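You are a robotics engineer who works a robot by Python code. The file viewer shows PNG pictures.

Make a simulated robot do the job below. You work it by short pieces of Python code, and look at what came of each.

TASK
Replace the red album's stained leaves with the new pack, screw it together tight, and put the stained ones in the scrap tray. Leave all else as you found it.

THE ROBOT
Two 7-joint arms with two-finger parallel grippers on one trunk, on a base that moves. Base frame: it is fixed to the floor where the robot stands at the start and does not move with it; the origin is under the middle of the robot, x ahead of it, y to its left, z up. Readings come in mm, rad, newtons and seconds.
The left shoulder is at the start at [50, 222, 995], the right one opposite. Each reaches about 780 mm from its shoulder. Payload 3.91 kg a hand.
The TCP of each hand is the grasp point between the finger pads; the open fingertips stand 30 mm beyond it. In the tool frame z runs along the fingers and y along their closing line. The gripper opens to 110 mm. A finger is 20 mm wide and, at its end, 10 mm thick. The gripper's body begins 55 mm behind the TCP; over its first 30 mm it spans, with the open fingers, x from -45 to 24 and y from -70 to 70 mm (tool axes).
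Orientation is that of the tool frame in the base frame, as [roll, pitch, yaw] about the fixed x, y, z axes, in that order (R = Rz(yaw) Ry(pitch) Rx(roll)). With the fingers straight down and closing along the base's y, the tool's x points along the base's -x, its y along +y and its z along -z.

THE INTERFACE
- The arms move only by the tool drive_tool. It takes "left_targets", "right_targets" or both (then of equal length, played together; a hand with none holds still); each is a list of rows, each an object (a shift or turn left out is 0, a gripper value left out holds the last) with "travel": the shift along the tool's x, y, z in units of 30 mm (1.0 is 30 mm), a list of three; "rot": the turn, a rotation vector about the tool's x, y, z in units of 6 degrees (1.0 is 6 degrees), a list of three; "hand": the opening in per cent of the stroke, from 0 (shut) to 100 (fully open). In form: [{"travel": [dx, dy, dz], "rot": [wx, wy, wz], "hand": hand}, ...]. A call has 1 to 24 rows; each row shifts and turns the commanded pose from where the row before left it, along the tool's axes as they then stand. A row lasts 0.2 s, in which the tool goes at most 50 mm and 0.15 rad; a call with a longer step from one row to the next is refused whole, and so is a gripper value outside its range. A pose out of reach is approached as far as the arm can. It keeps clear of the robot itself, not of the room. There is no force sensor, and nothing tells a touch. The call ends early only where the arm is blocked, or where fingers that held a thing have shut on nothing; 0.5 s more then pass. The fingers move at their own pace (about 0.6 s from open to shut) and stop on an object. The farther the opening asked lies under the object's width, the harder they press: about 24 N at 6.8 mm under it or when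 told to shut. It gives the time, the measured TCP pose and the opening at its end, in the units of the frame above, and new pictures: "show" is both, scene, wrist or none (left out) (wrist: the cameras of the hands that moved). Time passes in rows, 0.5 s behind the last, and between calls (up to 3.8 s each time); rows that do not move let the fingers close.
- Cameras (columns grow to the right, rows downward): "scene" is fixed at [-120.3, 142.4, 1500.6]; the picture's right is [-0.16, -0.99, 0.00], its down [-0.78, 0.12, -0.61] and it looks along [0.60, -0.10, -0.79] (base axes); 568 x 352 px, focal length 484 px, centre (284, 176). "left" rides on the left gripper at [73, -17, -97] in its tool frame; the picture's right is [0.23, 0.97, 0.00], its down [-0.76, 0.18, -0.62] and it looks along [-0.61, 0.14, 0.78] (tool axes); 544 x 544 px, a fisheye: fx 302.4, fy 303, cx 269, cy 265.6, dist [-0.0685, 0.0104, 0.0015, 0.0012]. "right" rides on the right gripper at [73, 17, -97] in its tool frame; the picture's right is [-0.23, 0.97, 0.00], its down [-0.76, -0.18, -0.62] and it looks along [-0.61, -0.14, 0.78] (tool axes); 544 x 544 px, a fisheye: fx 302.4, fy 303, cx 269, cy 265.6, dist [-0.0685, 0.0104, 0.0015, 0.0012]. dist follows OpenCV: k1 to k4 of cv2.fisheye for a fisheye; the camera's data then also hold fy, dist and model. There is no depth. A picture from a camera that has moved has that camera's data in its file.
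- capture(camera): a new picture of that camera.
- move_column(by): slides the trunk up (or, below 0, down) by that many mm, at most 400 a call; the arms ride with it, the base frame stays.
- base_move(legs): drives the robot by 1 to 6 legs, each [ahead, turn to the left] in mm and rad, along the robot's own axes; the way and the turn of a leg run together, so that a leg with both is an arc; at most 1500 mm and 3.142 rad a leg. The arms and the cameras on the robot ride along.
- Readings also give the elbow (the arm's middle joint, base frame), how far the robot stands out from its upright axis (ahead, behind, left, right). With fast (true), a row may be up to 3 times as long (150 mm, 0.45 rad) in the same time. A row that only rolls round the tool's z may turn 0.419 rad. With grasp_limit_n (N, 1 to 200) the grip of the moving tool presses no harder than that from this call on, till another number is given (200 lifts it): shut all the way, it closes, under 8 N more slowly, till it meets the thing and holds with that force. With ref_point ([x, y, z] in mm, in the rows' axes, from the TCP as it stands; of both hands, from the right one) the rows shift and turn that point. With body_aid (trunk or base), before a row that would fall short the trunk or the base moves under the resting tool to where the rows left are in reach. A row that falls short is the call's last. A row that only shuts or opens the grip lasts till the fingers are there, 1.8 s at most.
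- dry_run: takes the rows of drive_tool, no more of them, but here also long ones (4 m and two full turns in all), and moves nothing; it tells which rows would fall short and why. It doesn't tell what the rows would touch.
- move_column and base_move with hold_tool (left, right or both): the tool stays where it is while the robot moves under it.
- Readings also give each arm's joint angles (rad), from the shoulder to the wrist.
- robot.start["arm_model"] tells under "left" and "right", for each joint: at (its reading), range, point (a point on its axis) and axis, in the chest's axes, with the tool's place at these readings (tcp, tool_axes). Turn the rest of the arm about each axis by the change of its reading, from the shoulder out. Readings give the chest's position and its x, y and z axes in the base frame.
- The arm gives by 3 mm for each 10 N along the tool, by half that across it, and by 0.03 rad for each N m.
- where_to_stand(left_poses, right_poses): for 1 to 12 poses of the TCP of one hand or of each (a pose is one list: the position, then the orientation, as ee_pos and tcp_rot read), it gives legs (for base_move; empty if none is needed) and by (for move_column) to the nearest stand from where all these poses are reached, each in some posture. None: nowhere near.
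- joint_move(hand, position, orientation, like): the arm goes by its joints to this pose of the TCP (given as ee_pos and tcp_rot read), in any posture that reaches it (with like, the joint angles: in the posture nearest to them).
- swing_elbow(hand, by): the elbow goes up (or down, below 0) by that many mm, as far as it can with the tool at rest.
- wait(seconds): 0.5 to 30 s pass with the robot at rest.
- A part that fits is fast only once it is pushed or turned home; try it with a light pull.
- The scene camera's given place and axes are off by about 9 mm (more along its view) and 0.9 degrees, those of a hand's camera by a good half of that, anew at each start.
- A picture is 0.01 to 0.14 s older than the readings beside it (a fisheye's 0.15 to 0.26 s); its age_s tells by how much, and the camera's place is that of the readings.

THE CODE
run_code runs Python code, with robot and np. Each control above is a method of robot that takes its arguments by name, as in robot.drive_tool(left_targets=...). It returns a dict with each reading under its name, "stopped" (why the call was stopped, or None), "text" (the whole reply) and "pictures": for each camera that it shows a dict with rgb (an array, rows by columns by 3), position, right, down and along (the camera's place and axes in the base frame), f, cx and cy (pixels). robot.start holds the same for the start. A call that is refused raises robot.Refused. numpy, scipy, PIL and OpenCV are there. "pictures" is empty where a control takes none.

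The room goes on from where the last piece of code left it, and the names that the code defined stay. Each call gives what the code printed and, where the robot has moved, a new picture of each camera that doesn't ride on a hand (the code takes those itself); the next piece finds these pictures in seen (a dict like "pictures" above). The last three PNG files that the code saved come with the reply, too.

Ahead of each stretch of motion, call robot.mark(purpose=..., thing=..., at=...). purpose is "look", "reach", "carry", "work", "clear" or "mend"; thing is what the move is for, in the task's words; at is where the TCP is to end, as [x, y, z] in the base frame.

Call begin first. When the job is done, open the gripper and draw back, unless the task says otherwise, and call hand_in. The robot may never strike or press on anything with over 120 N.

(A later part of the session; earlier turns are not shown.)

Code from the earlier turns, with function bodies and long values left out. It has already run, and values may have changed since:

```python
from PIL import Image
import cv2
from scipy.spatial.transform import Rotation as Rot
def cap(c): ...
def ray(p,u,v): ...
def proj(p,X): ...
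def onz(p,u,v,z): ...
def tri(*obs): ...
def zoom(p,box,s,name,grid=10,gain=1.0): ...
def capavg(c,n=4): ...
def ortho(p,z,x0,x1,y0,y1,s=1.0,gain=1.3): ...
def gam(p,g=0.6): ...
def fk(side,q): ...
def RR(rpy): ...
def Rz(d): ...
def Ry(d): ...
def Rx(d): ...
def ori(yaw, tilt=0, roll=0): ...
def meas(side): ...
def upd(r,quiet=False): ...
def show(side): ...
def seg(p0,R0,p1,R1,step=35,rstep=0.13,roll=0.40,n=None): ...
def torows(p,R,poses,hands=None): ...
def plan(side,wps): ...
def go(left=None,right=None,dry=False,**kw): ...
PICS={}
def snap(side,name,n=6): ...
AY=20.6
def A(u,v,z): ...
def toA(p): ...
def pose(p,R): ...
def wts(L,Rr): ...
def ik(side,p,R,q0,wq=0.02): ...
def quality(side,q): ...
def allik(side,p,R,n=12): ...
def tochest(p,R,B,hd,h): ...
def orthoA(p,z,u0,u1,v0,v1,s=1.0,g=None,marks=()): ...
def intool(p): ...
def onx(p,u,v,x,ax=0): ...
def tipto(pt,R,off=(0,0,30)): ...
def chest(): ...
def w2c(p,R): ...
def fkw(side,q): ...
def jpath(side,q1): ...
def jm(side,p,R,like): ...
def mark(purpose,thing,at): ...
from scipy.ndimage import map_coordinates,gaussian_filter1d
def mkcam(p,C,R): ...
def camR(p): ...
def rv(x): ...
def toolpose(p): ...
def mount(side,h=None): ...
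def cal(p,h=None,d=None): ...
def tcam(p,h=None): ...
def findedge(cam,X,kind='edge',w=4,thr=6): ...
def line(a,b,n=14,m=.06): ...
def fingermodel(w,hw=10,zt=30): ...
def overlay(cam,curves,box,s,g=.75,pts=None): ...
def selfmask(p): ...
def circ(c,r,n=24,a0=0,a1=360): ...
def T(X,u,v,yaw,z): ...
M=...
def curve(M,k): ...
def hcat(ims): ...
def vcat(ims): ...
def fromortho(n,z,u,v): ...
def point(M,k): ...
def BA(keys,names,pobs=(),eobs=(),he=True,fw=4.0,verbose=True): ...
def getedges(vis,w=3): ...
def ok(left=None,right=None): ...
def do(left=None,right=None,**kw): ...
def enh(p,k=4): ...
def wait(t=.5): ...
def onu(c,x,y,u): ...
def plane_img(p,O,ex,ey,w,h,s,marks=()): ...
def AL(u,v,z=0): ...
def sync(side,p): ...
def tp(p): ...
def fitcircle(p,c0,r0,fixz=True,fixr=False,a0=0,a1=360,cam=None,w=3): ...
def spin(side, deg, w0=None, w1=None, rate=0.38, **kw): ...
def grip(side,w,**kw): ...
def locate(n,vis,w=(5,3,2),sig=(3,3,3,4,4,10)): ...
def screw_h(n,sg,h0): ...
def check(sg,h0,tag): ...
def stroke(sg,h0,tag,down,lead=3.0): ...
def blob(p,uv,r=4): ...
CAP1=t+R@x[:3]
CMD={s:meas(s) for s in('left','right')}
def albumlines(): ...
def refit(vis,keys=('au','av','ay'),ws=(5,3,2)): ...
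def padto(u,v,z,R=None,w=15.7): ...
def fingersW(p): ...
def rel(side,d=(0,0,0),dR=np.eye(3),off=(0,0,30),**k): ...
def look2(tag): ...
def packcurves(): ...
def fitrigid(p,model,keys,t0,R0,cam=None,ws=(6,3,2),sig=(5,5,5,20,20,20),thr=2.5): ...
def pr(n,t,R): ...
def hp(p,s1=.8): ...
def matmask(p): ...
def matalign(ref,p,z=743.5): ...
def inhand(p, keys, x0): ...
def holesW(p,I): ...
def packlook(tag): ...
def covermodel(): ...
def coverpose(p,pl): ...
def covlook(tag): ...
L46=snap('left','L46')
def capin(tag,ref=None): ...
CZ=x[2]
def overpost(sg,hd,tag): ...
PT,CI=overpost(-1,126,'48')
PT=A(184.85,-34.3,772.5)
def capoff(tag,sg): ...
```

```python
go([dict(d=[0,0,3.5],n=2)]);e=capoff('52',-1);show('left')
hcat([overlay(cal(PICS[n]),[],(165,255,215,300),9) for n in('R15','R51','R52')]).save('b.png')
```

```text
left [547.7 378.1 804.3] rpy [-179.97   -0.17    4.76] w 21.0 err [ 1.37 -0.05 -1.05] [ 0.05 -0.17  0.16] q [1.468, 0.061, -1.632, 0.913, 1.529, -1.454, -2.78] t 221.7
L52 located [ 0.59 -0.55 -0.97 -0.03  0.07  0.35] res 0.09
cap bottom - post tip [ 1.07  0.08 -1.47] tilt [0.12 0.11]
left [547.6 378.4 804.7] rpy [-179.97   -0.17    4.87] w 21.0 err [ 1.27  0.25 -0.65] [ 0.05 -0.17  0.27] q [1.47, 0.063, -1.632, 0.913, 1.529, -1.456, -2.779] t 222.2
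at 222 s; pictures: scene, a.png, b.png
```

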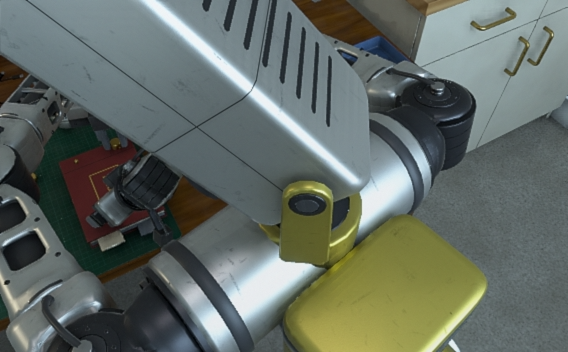

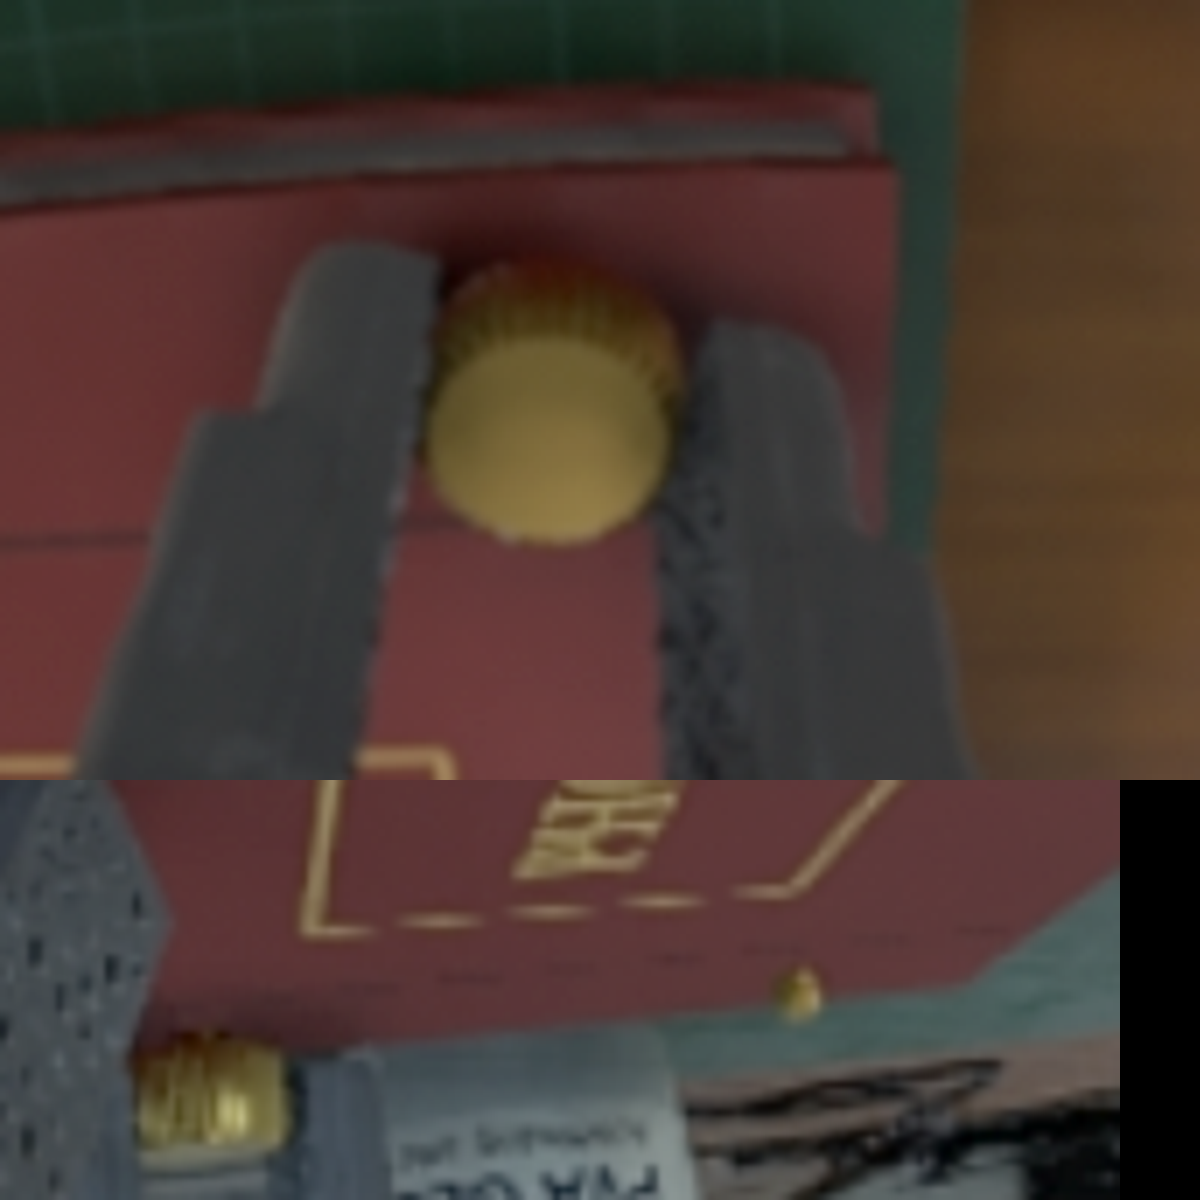

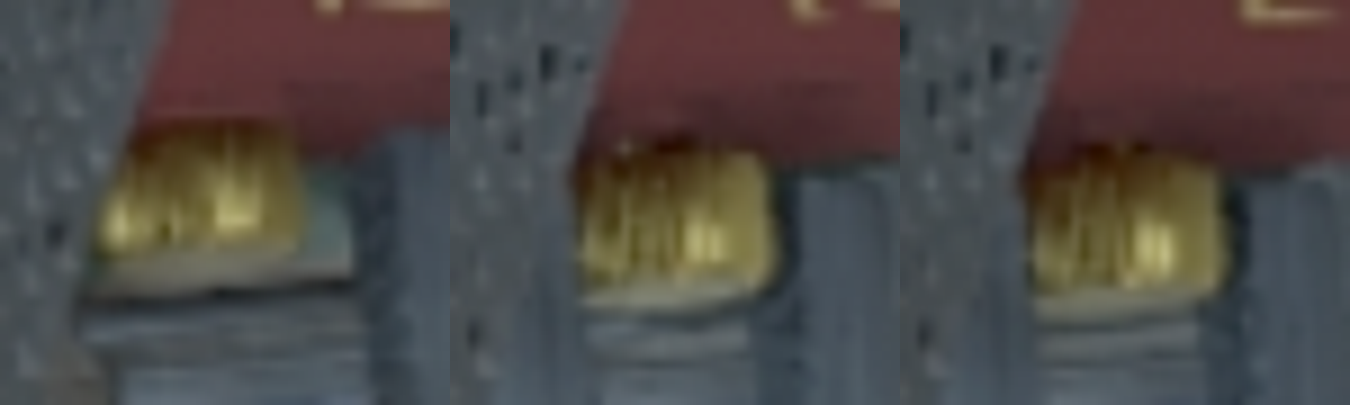

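```python
def knurl(p,c):
    a=np.arange(-60,40,.25);pr_=0
    for dz in(3,4,5,6,7):
        X=np.array(c)+np.c_[10.4*np.cos(np.radians(a)),10.4*np.sin(np.radians(a)),0*a+dz];uv=proj(tcam(p),X);pr_=pr_+map_coordinates(p['rgb'].astype(float).sum(2),[uv[:,1],uv[:,0]],order=3)
    v=(pr_-gaussian_filter1d(pr_,16))*np.hanning(len(a));Ns=np.arange(30,80);F=np.array([(v*np.exp(-1j*N*np.radians(a+10))).sum() for N in Ns]);i=abs(F).argmax()
    return int(Ns[i]),round(float(np.degrees(np.angle(F[i])))),round(float(abs(F[i])))
def capstate(tag,sg):
    wait();p=snap('left','L'+tag);q=snap('right','R'+tag);locate('L'+tag,'gN gF gL gR cr '+('cL' if sg<0 else 'cR'))
    t,R=tp(p);x=fitcircle(p,[0,0,20.5],9.4,w=4);o,d=ray(cal(p),*proj(tcam(p),x[:3])[0]);s=((PT-o)[:2]@d[:2])/(d[:2]@d[:2]);print('tool',toA(t),'cap',x,'gap',round((o+s*d)[2]-779.3,2),'knurl',knurl(p,x[:3]));show('left')
    vcat([overlay(cal(p),[],(170,150,370,280),6),overlay(cal(q),[],(160,235,320,295),7)]).save('a.png')
for n in('L48','L49','L50','L51','L52'):print(n,knurl(PICS[n],CI))
PT=A(185.4,-34.3,772.5)
go([rel('left',(-.4,0,-3.5),n=2)])
spin('left',322,w0=32,w1=0);spin('left',-322)
go([dict(d=[0,0,-.9],w=32)]);spin('left',322,w0=32,w1=0);spin('left',-322)
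capstate('53',-1)
```

```text
L48 (34, 173, 2243)
L49 (33, 160, 1777)
L50 (32, 146, 1211)
L51 (30, 74, 992)
L52 (30, 70, 1072)
left [546.  379.8 802.7] rpy [-179.97   -0.17    4.87] w 21.0 err [0.04 1.79 0.85] [ 0.05 -0.17  0.27] q [1.466, 0.061, -1.632, 0.911, 1.527, -1.454, -2.779] t 222.8
left [547.2 377.6 801.6] rpy [179.85  -0.23 -33.46] w 21.0 err [ 1.24 -0.41 -0.25] [-0.25 -0.11 -0.06] q [1.412, 0.063, -1.518, 0.911, 1.422, -1.501, 2.829] t 227.2
left [547.2 378.  800.6] rpy [-179.91   -0.06    4.53] w 21.0 err [ 1.24 -0.01 -1.25] [ 0.1  -0.05 -0.07] q [1.45, 0.058, -1.606, 0.906, 1.503, -1.464, -2.787] t 231.1
left [546.7 377.7 800.4] rpy [-179.79   -0.06    4.53] w 32.3 err [ 0.74 -0.31 -0.55] [ 0.21 -0.04 -0.07] q [1.45, 0.059, -1.606, 0.909, 1.501, -1.464, -2.786] t 232.4
left [546.8 379.2 800.7] rpy [-179.85    0.    -33.29] w 21.0 err [ 0.84  1.19 -0.25] [ 0.12 -0.08  0.11] q [1.408, 0.063, -1.518, 0.911, 1.417, -1.503, 2.831] t 236.5
left [546.6 378.4 799.8] rpy [-179.91    0.      4.64] w 21.0 err [ 0.64  0.39 -1.15] [0.09 0.01 0.04] q [1.459, 0.059, -1.627, 0.909, 1.52, -1.456, -2.782] t 240.2
L53 located [ 0.97 -0.58  1.21  0.35  0.07  3.93] res 0.07
tool [185.7  -34.16 801.08] cap [-0.32  0.24 20.5   9.36] gap 1.38 knurl (30, -58, 1421)
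left [546.7 378.3 799.9] rpy [-179.91    0.      4.64] w 21.0 err [ 0.74  0.29 -1.05] [0.09 0.01 0.04] q [1.459, 0.059, -1.627, 0.909, 1.52, -1.456, -2.782] t 240.7
at 241 s; pictures: scene, a.png
```

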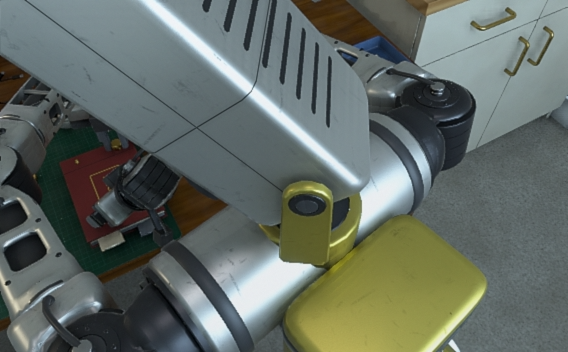

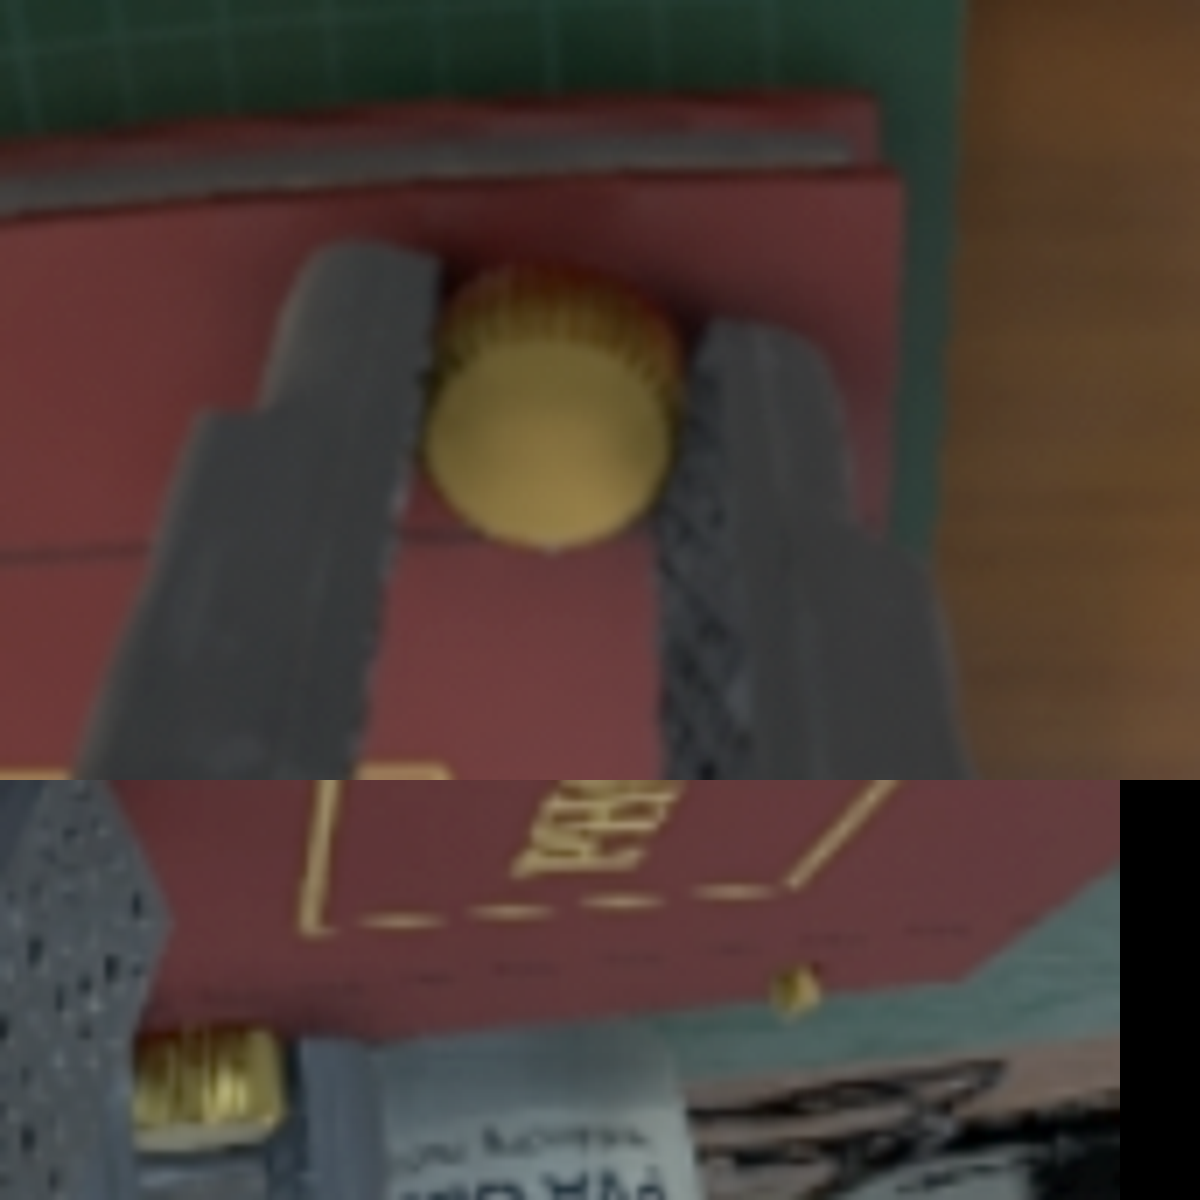

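```python
def lag(side='left'):
    return np.degrees(Rot.from_matrix(meas(side)[1]@CMD[side][1].T).as_rotvec())[2]
go([dict(d=[0,0,-.9],w=32)]);spin('left',322,w0=32,w1=0);spin('left',-200)
if lag()<.5: spin('left',-122)
capstate('54',-1)
```

```text
left [547.4 379.7 800.6] rpy [-179.91   -0.11    4.53] w 32.0 err [1.44 1.69 0.55] [ 0.1  -0.11 -0.07] q [1.461, 0.058, -1.625, 0.906, 1.52, -1.456, -2.786] t 241.4
left [547.5 379.2 800.4] rpy [-179.97   -0.06  -33.  ] w 20.9 err [1.54 1.19 0.35] [-0.   -0.07  0.4 ] q [1.417, 0.059, -1.536, 0.909, 1.433, -1.496, 2.84] t 245.5
left [547.5 378.7 800. ] rpy [-179.74    0.29  126.85] w 20.9 err [ 1.54  0.69 -0.05] [-0.39  0.04  0.25] q [1.45, 0.059, -1.607, 0.902, 1.51, -1.461, -0.66] t 248.1
left [547.7 378.5 799.6] rpy [179.97  -0.06   4.53] w 20.9 err [ 1.74  0.49 -0.45] [-0.03 -0.06 -0.07] q [1.457, 0.058, -1.628, 0.906, 1.52, -1.45, -2.787] t 249.8
L54 located [ 0.93 -0.59  1.31  0.29  0.05  2.37] res 0.07
tool [186.31 -34.31 800.99] cap [-0.49  0.15 20.5   9.32] gap 0.48 knurl (30, -95, 1297)
left [547.7 378.5 799.6] rpy [179.97  -0.06   4.58] w 20.9 err [ 1.74  0.49 -0.45] [-0.03 -0.06 -0.02] q [1.457, 0.058, -1.627, 0.906, 1.52, -1.45, -2.787] t 250.3
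at 250 s; pictures: scene, a.png
```

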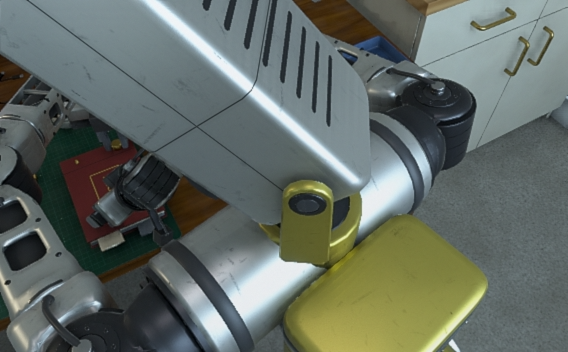

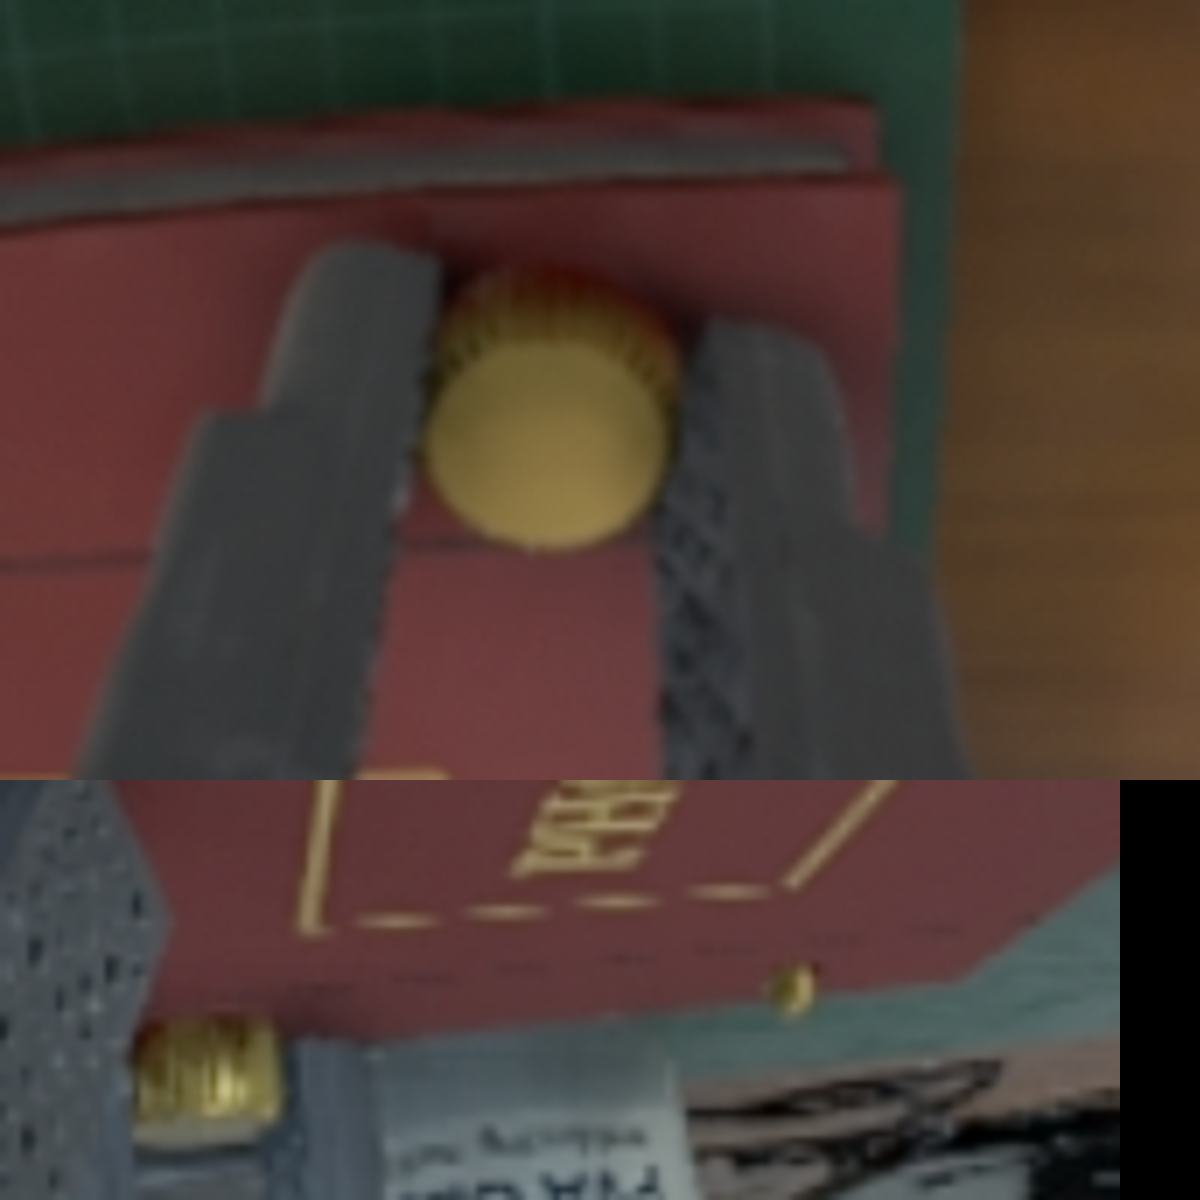

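```python
def knurl(p,c,Ns=np.arange(40,66)):
    a=np.arange(-60,40,.25);pr_=0
    for dz in(2,3,4,5,6):
        X=np.array(c)+np.c_[10.4*np.cos(np.radians(a)),10.4*np.sin(np.radians(a)),0*a+dz];uv=proj(tcam(p),X);pr_=pr_+map_coordinates(p['rgb'].astype(float).sum(2),[uv[:,1],uv[:,0]],order=3)
    v=(pr_-gaussian_filter1d(pr_,10))*np.hanning(len(a));F=np.array([(v*np.exp(-1j*N*np.radians(a+10))).sum() for N in Ns]);i=abs(F).argmax()
    return int(Ns[i]),round(float(np.degrees(np.angle(F[i])))),round(float(abs(F[i])))
for n in('L48','L49','L50','L51','L52'):print(n,knurl(PICS[n],CI))
SEQ=[]
def tstep(deg):
    if deg:spin('left',-deg,rate=.3)
    wait();p=snap('left','T%d'%len(PICS),10);x=fitcircle(p,[0,0,20.5],9.4,w=4);SEQ.append(p);print('   lag',round(lag(),2),'cap',x,knurl(p,x[:3]))
    hcat([overlay(cal(q),[],(232,188,292,248),5) for q in SEQ[-5:]]).save('b.png')
go([dict(d=[-.4,0,-.7],w=32)]);spin('left',322,w0=32,w1=0);tstep(0);tstep(110)
if lag()<.55:tstep(55)
R55=snap('right','R55');overlay(cal(R55),[],(160,235,320,295),7).save('a.png')
```

```text
L48 (40, -141, 678)
L49 (40, -137, 752)
L50 (40, -117, 518)
L51 (40, -58, 594)
L52 (40, -46, 571)
left [547.2 376.6 799.8] rpy [-179.91   -0.17    4.58] w 32.0 err [ 1.64 -1.41  0.45] [ 0.1  -0.16 -0.02] q [1.457, 0.059, -1.628, 0.911, 1.518, -1.449, -2.782] t 251.0
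left [546.6 377.8 799.6] rpy [-179.97   -0.06  -33.29] w 20.8 err [ 1.04 -0.21  0.25] [-0.   -0.07  0.11] q [1.417, 0.059, -1.543, 0.906, 1.438, -1.489, 2.833] t 255.3
   lag 0.11 cap [-0.78  0.27 20.5   9.39] (40, 48, 688)
left [546.6 377.7 799.3] rpy [-179.91    0.06 -143.3 ] w 20.8 err [ 1.04 -0.31 -0.05] [-0.04 -0.1   0.1 ] q [1.428, 0.059, -1.571, 0.906, 1.464, -1.475, 0.913] t 257.6
   lag 0.16 cap [-0.38 -0.29 20.5  10.01] (40, -35, 569)
left [546.5 377.8 799.2] rpy [-179.85    0.23  161.63] w 20.8 err [ 0.94 -0.21 -0.15] [-0.21 -0.17  0.03] q [1.431, 0.063, -1.574, 0.909, 1.473, -1.473, -0.045] t 259.3
   lag 0.15 cap [-0.47 -0.23 20.5  10.19] (40, -58, 719)
at 260 s; pictures: scene, b.png, a.png
```

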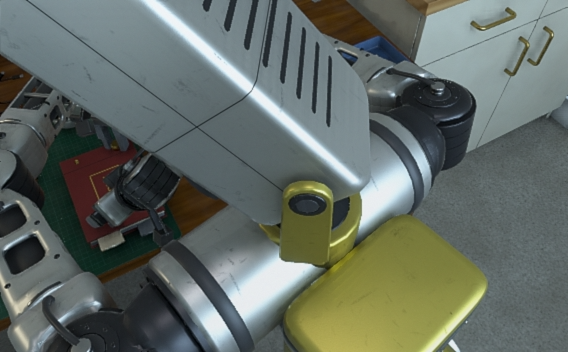

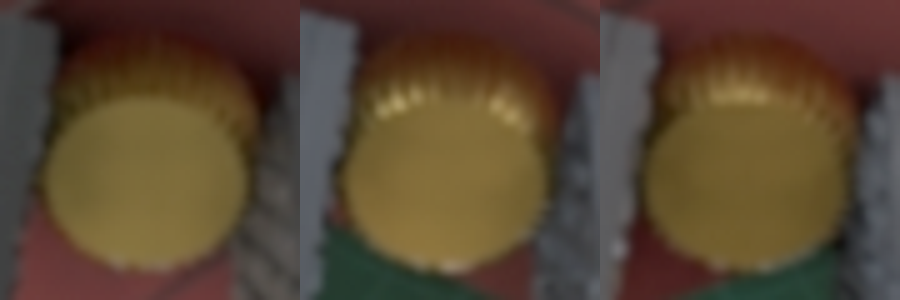

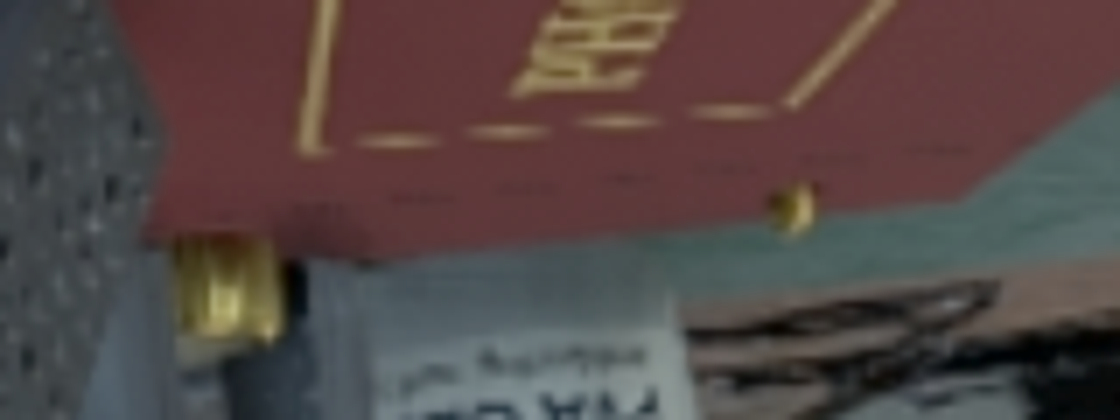

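```python
def strips(ps,c):
    a=np.arange(-80,60,.15);ims=[]
    for p in ps:
        Z,Aa=np.meshgrid(np.arange(10,0,-.1),a,indexing='ij');X=np.array(c)+np.c_[10.4*np.cos(np.radians(Aa.ravel())),10.4*np.sin(np.radians(Aa.ravel())),Z.ravel()]
        uv=proj(tcam(p),X).astype(np.float32);g_=p['rgb'].astype(np.float32).sum(2);s=cv2.remap(g_,uv[:,0].reshape(Z.shape),uv[:,1].reshape(Z.shape),cv2.INTER_CUBIC)
        s=s/gaussian_filter1d(s,50,axis=1);ims.append(Image.fromarray(np.clip(128+(s-1)*600,0,255).astype(np.uint8)).convert('RGB'));print(knurl(p,c,np.array([30])),end=' ')
    print();return vcat(ims)
tstep(41)
if lag()<.55:tstep(41)
strips(SEQ,[-.7,.2,20.5]).save('a.png')
```

```text
left [546.5 378.1 799.4] rpy [-179.91    0.17  120.89] w 20.8 err [0.94 0.09 0.05] [-0.19 -0.01  0.29] q [1.44, 0.061, -1.593, 0.906, 1.491, -1.466, -0.761] t 261.3
   lag 0.29 cap [-0.39 -0.42 20.5   9.93] (40, 177, 1636)
left [546.5 377.9 799.7] rpy [-179.85    0.23   79.76] w 20.9 err [ 0.94 -0.11  0.35] [-0.2   0.19  0.16] q [1.447, 0.059, -1.607, 0.904, 1.504, -1.461, -1.478] t 262.9
   lag 0.04 cap [-0.42  0.03 20.5   9.43] (40, 101, 1732)
(30, -127, 597) (30, -138, 1016) (30, -60, 1730) (30, 49, 3002) (30, 133, 3145)
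at 263 s; pictures: scene, b.png, a.png
```

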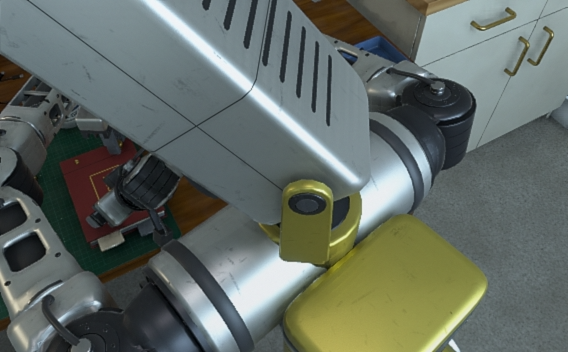

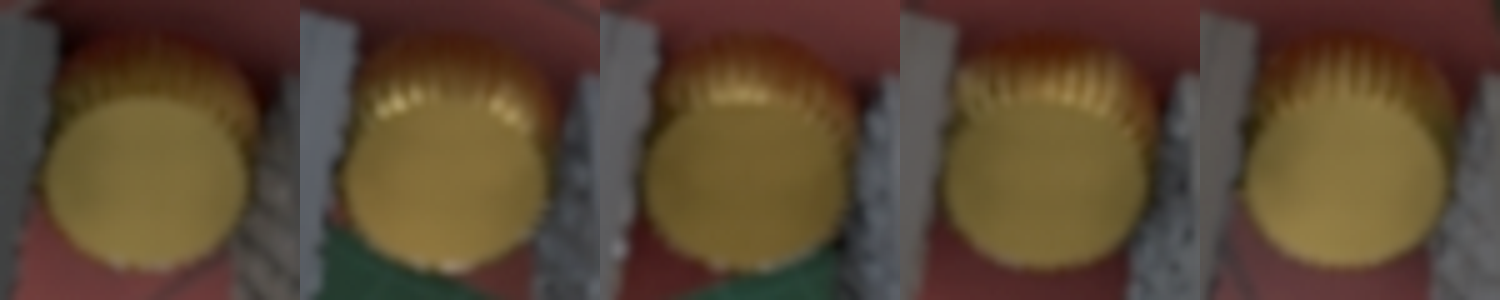

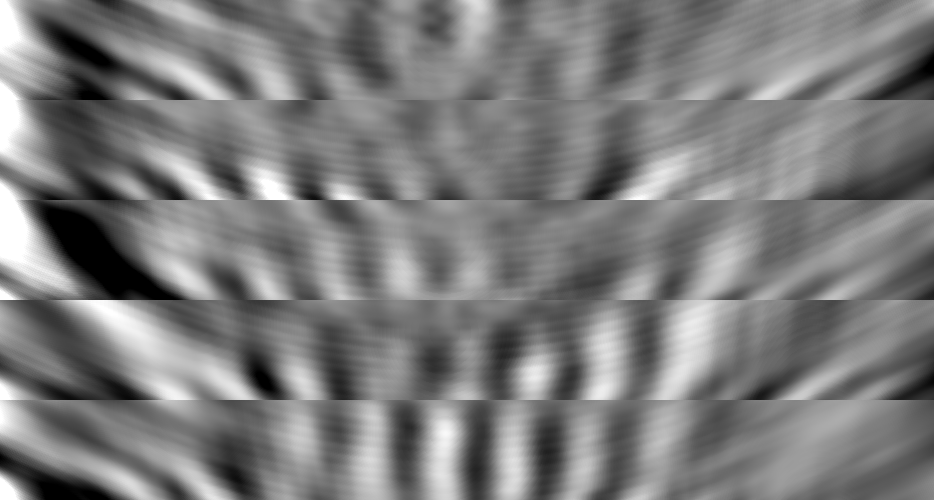

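```python
tstep(5.6)
strips(SEQ[-2:],[-.7,.2,20.5]).save('a.png')
hcat([overlay(cal(q),[],(232,188,292,248),10) for q in SEQ[-2:]]).save('b.png')
for p in SEQ:
    n=[k for k,v in PICS.items() if v is p][0];locate(n,'gN gF gL gR cr cL');print(np.degrees(Rot.from_matrix(tp(p)[1]@p['cmd'][1].T).as_rotvec()))
```

```text
left [546.6 377.8 799.6] rpy [-180.02    0.23   74.54] w 20.9 err [ 1.04 -0.21  0.25] [-0.23  0.04  0.54] q [1.445, 0.059, -1.604, 0.902, 1.501, -1.463, -1.571] t 263.9
   lag 0.43 cap [-0.54  0.09 20.5   9.43] (40, 118, 913)
(30, 133, 3145) (30, -165, 1230) 
T104 located [ 0.26  0.1  -0.26 -0.03 -0.06 -0.59] res 0.06
[-0.05 -0.09  0.18]
T105 located [-0.21 -0.18  0.22  3.17 -0.09  2.84] res 0.06
[ 0.13 -0.09  0.36]
T106 located [-0.38  0.27 -0.21  0.4   0.24  2.81] res 0.04
[-0.23 -0.15  0.29]
T108 located [ 0.23 -0.19 -0.29 -0.54  2.06  2.43] res 0.07
[-0.25  0.08  0.4 ]
T109 located [ 0.47  1.1   0.12  0.45 -0.16  4.11] res 0.04
[-0.23  0.13  0.3 ]
T110 located [0.5  0.96 0.44 0.15 0.15 4.3 ] res 0.04
[-0.15  0.11  0.66]
at 264 s; pictures: scene, a.png, b.png
```

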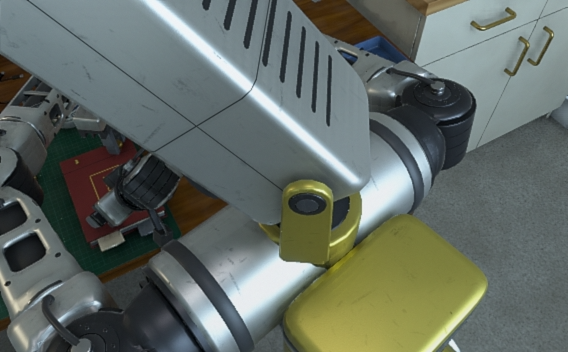

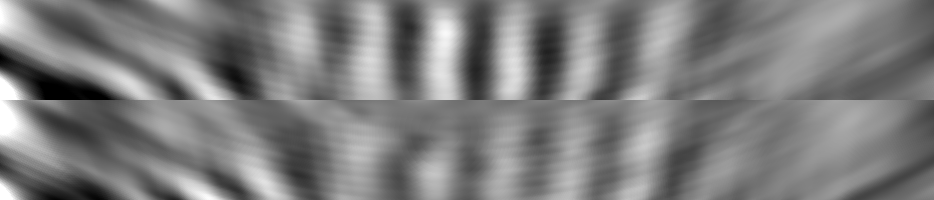

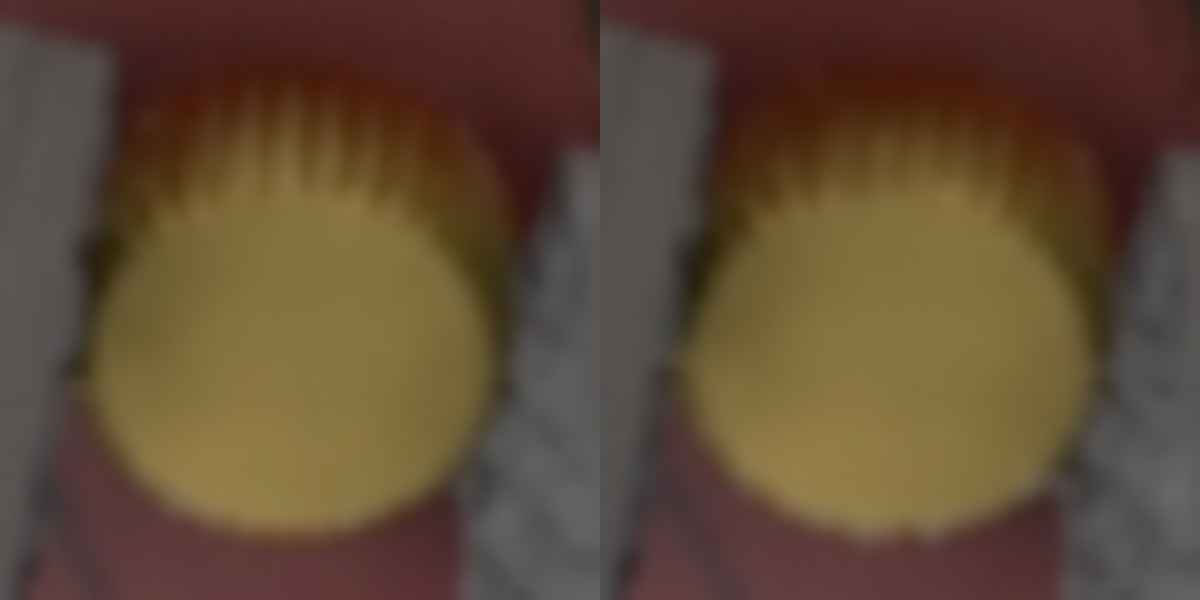

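```python
RS=[]
tstep(38);RS.append(snap('right','RT1',12));tstep(5.6);RS.append(snap('right','RT2',12))
vcat([strips(SEQ[-2:],[-.7,.2,20.5]),hcat([overlay(cal(q),[],(232,188,292,248),8) for q in SEQ[-2:]])]).save('a.png')
hcat([overlay(cal(q),[],(172,262,208,294),16) for q in RS]).save('b.png')
```

```text
left [546.4 377.6 800.1] rpy [-179.97    0.06   36.61] w 21.2 err [ 0.84 -0.41  0.75] [-0.01  0.07  0.61] q [1.454, 0.059, -1.621, 0.906, 1.515, -1.454, -2.229] t 265.3
   lag 0.5 cap [ 0.11  0.1  20.5   9.3 ] (40, 95, 1059)
left [546.6 378.4 799.7] rpy [179.97   0.    30.88] w 21.2 err [1.04 0.39 0.35] [-0.03 -0.02  0.48] q [1.452, 0.059, -1.618, 0.908, 1.511, -1.456, -2.325] t 266.3
   lag 0.37 cap [ 0.25  0.07 20.5   9.33] (40, -152, 355)
(30, 176, 1697) (30, 31, 570)
at 267 s; pictures: scene, a.png, b.png
```

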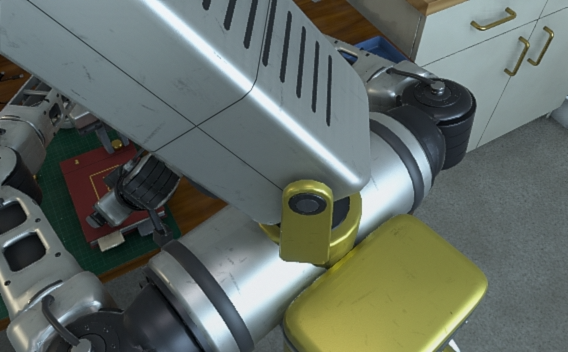

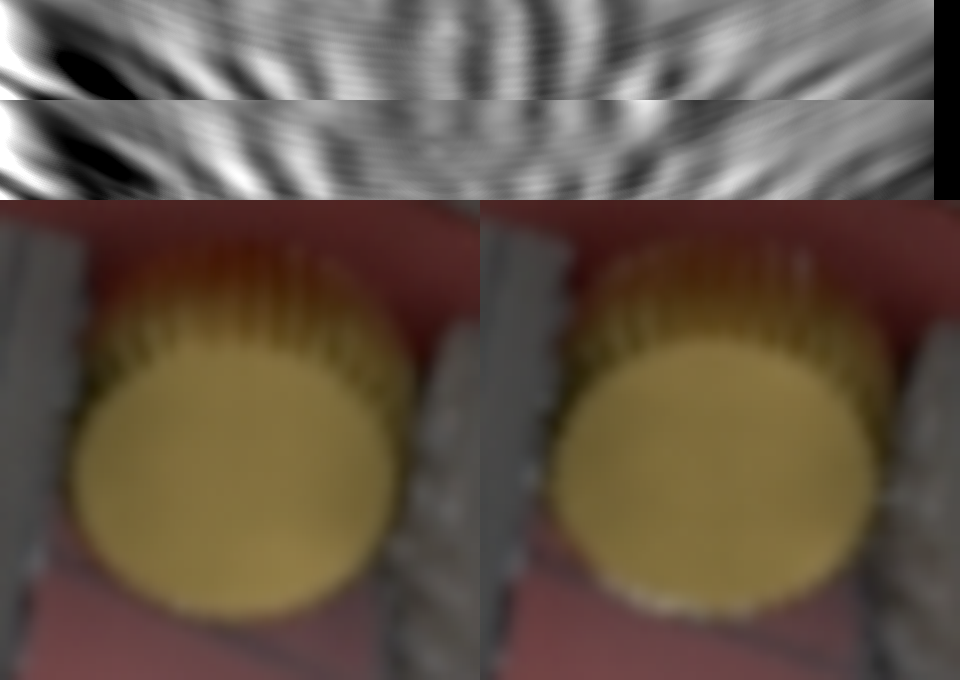

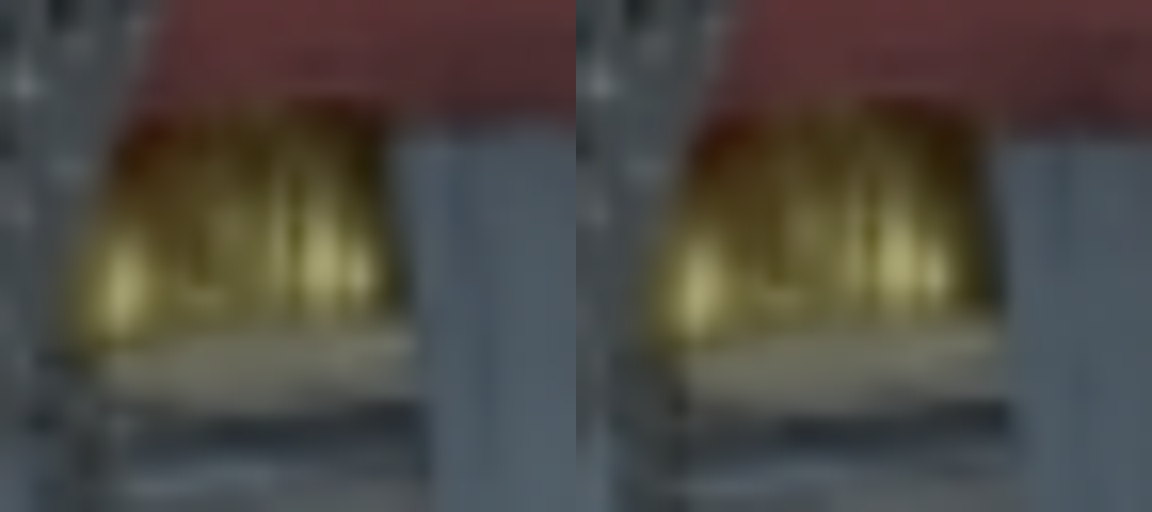

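```python
mark('reach',"red album's left screw cap",CAP1+[0,0,21])
grip('left',36);CMD['left']=toolpose(SEQ[-1])
t,R=toolpose(L46);x=fitcircle(L46,R.T@(CAP1-t),9.4,w=5);CAP1=t+R@x[:3];print(toA(CAP1))
do([dict(d=[0,0,22],n=2),dict(p=CAP1+[0,-8,64],R=ori(AY-30),rstep=.148),dict(p=CAP1+[0,0,45],R=ori(AY-18),n=2),dict(p=CAP1+[0,0,21],n=3)]);wait()
x=capin('56')
R56=snap('right','R56');hcat([overlay(cal(PICS[n]),[],(165,255,215,300),10) for n in('R15','R56')]).save('b.png')
```

```text
left [546.8 379.4 799.8] rpy [179.97   0.    30.77] w 36.0 err [1.24 1.39 0.45] [-0.03 -0.02  0.37] q [1.452, 0.061, -1.618, 0.908, 1.51, -1.456, -2.33] t 268.0
[204.83 135.73 755.7 ]
left [505.8 543.4 777.6] rpy [-179.91    0.11 -177.79] w 36.0 err [ 0.82 -0.42  0.9 ] [-0.09 -0.12 -0.39] q [1.41, 0.264, -1.581, 0.695, 1.515, -1.419, -0.105] t 273.2
tool [205.86 135.14 777.57] cap in tool [ 0.05  1.32 21.87  9.92]
at 274 s; pictures: scene, a.png, b.png
```

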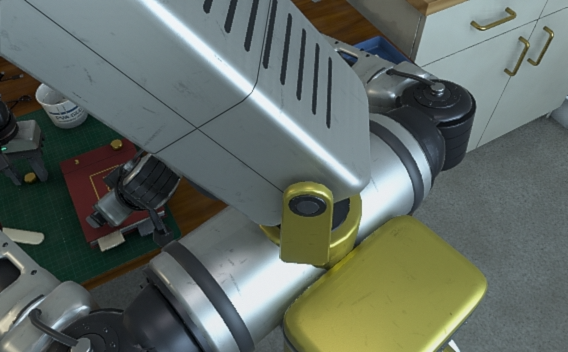

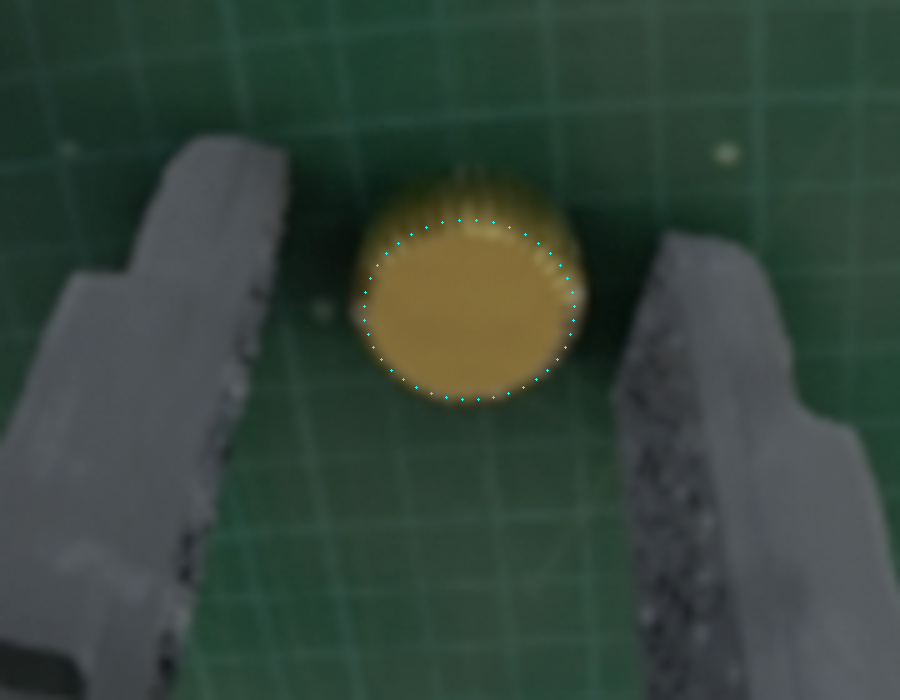

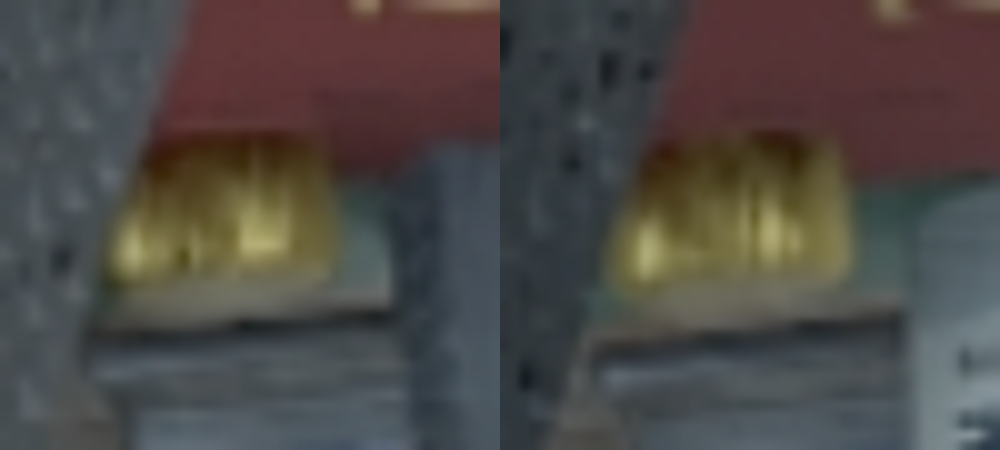

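```python
grip('left',0);CZ=x[2];CMD['left']=tp(PICS['L56'])
P=AL(M['su'],M['sv'],0)
mark('carry',"red album's left screw cap",P+[0,0,804])
do([dict(d=[0,0,36],R=ori(AY),n=3),dict(p=P+[0,0,839],R=ori(AY+130),rstep=.148)]);wait()
p=snap('left','L57',10);locate('L57','gN gF gL gR cr cR')
c=cal(p);x=fitcircle(p,P+[0,0,772.5],2.1,cam=c,w=2.5);print('post',toA(x[:3]),x[3],'model',toA(P))
y=fitcircle(p,[0,0,CZ],9.4);print('cap in tool',y);CI=y[:3]
z=fitcircle(p,AL(M['su'],-M['sv'],779.3),9.4,cam=c);print('right cap',toA(z[:3]),z[3])
uv=proj(c,x[:3])[0].round().astype(int)
hcat([overlay(c,[curve(M,k) for k in'gN gF gL gR cr cL'.split()],(150,80,450,330),3),overlay(c,[circ(x[:3],x[3],16),circ(x[:3]-[0,0,5.4],3.0,16)],(uv[0]-20,uv[1]-20,uv[0]+20,uv[1]+20),14)]).save('a.png')
```

```text
left [505.9 544.5 777.7] rpy [-179.91    0.11 -177.67] w 21.1 err [0.92 0.68 1.  ] [-0.09 -0.12 -0.27] q [1.412, 0.26, -1.581, 0.684, 1.515, -1.417, -0.11] t 274.4
left [517.9 453.2 837.1] rpy [-179.97    0.    -29.39] w 21.1 err [-0.26 -0.24 -1.9 ] [ 0.03 -0.02  0.01] q [1.489, 0.251, -1.539, 1.002, 1.497, -1.538, 2.8] t 278.7
L57 located [ 0.73 -1.21  0.33 -0.25 -0.53  2.48] res 0.05
post [185.3  44.5 772.5] 3.136618654877308 model [185.37  46.49   0.  ]
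cap in tool [-0.31 -0.01 21.87  9.26]
right cap [185.16 -34.05 779.3 ] 9.421919507960862
at 279 s; pictures: scene, a.png
```

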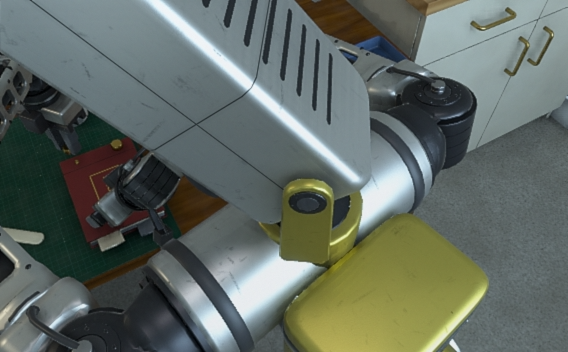

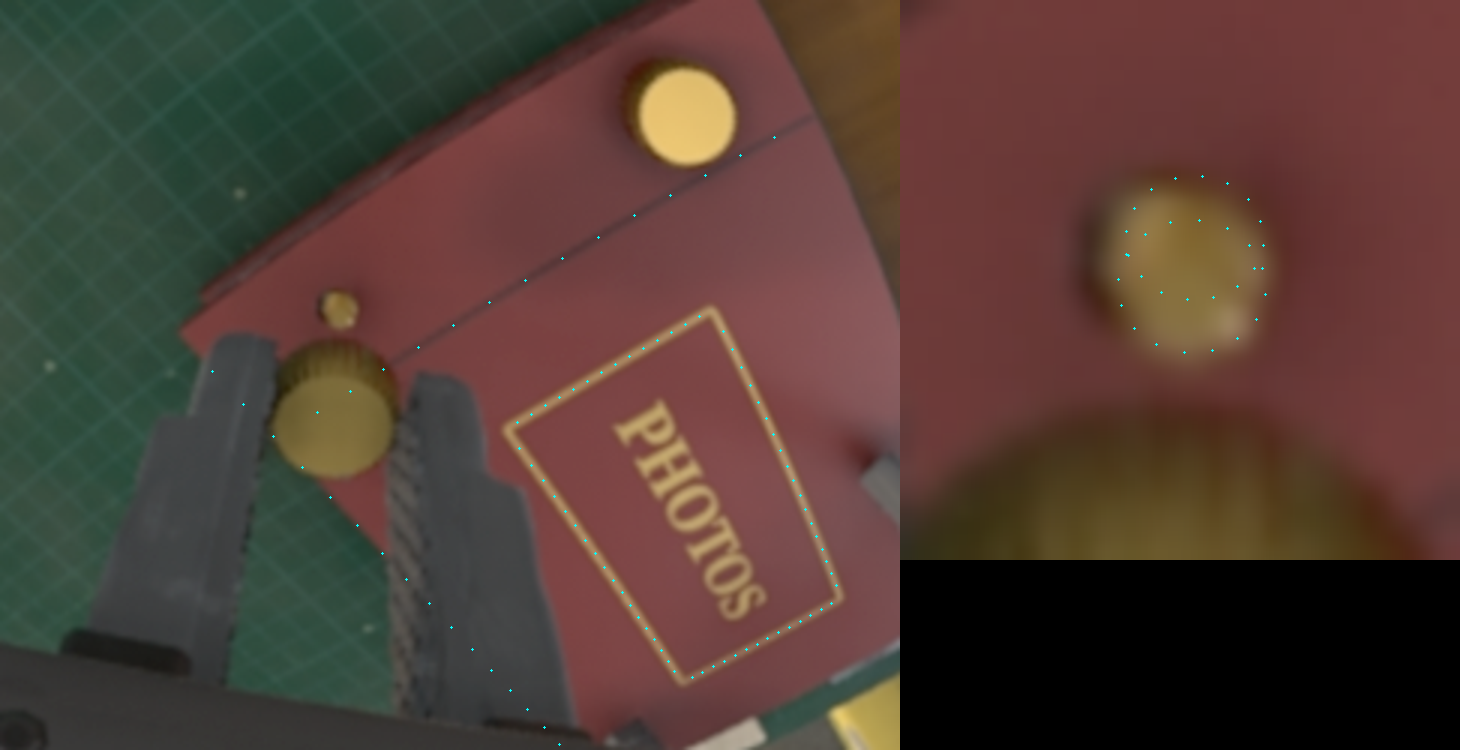

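```python
PT=A(184.8,45.65,772.5);CMD['left']=tp(PICS['L57']);Rw=ori(AY+130)
do([dict(p=PT+[0,0,2.5]-Rw@(CI+[0,0,12.2]),R=Rw,n=5)]);e=capoff('58',1)
```

```text
left [518.1 454.9 808.6] rpy [-179.85    0.11  -29.51] w 21.1 err [-0.08  2.61 -0.47] [ 0.19  0.03 -0.11] q [1.466, 0.248, -1.593, 0.984, 1.511, -1.475, 2.789] t 280.5
L58 located [ 0.17 -0.9   1.32 -0.3  -1.02  1.22] res 0.06
cap bottom - post tip [0.02 1.01 3.67] tilt [0.05 0.06]
at 281 s; pictures: scene, a.png
```

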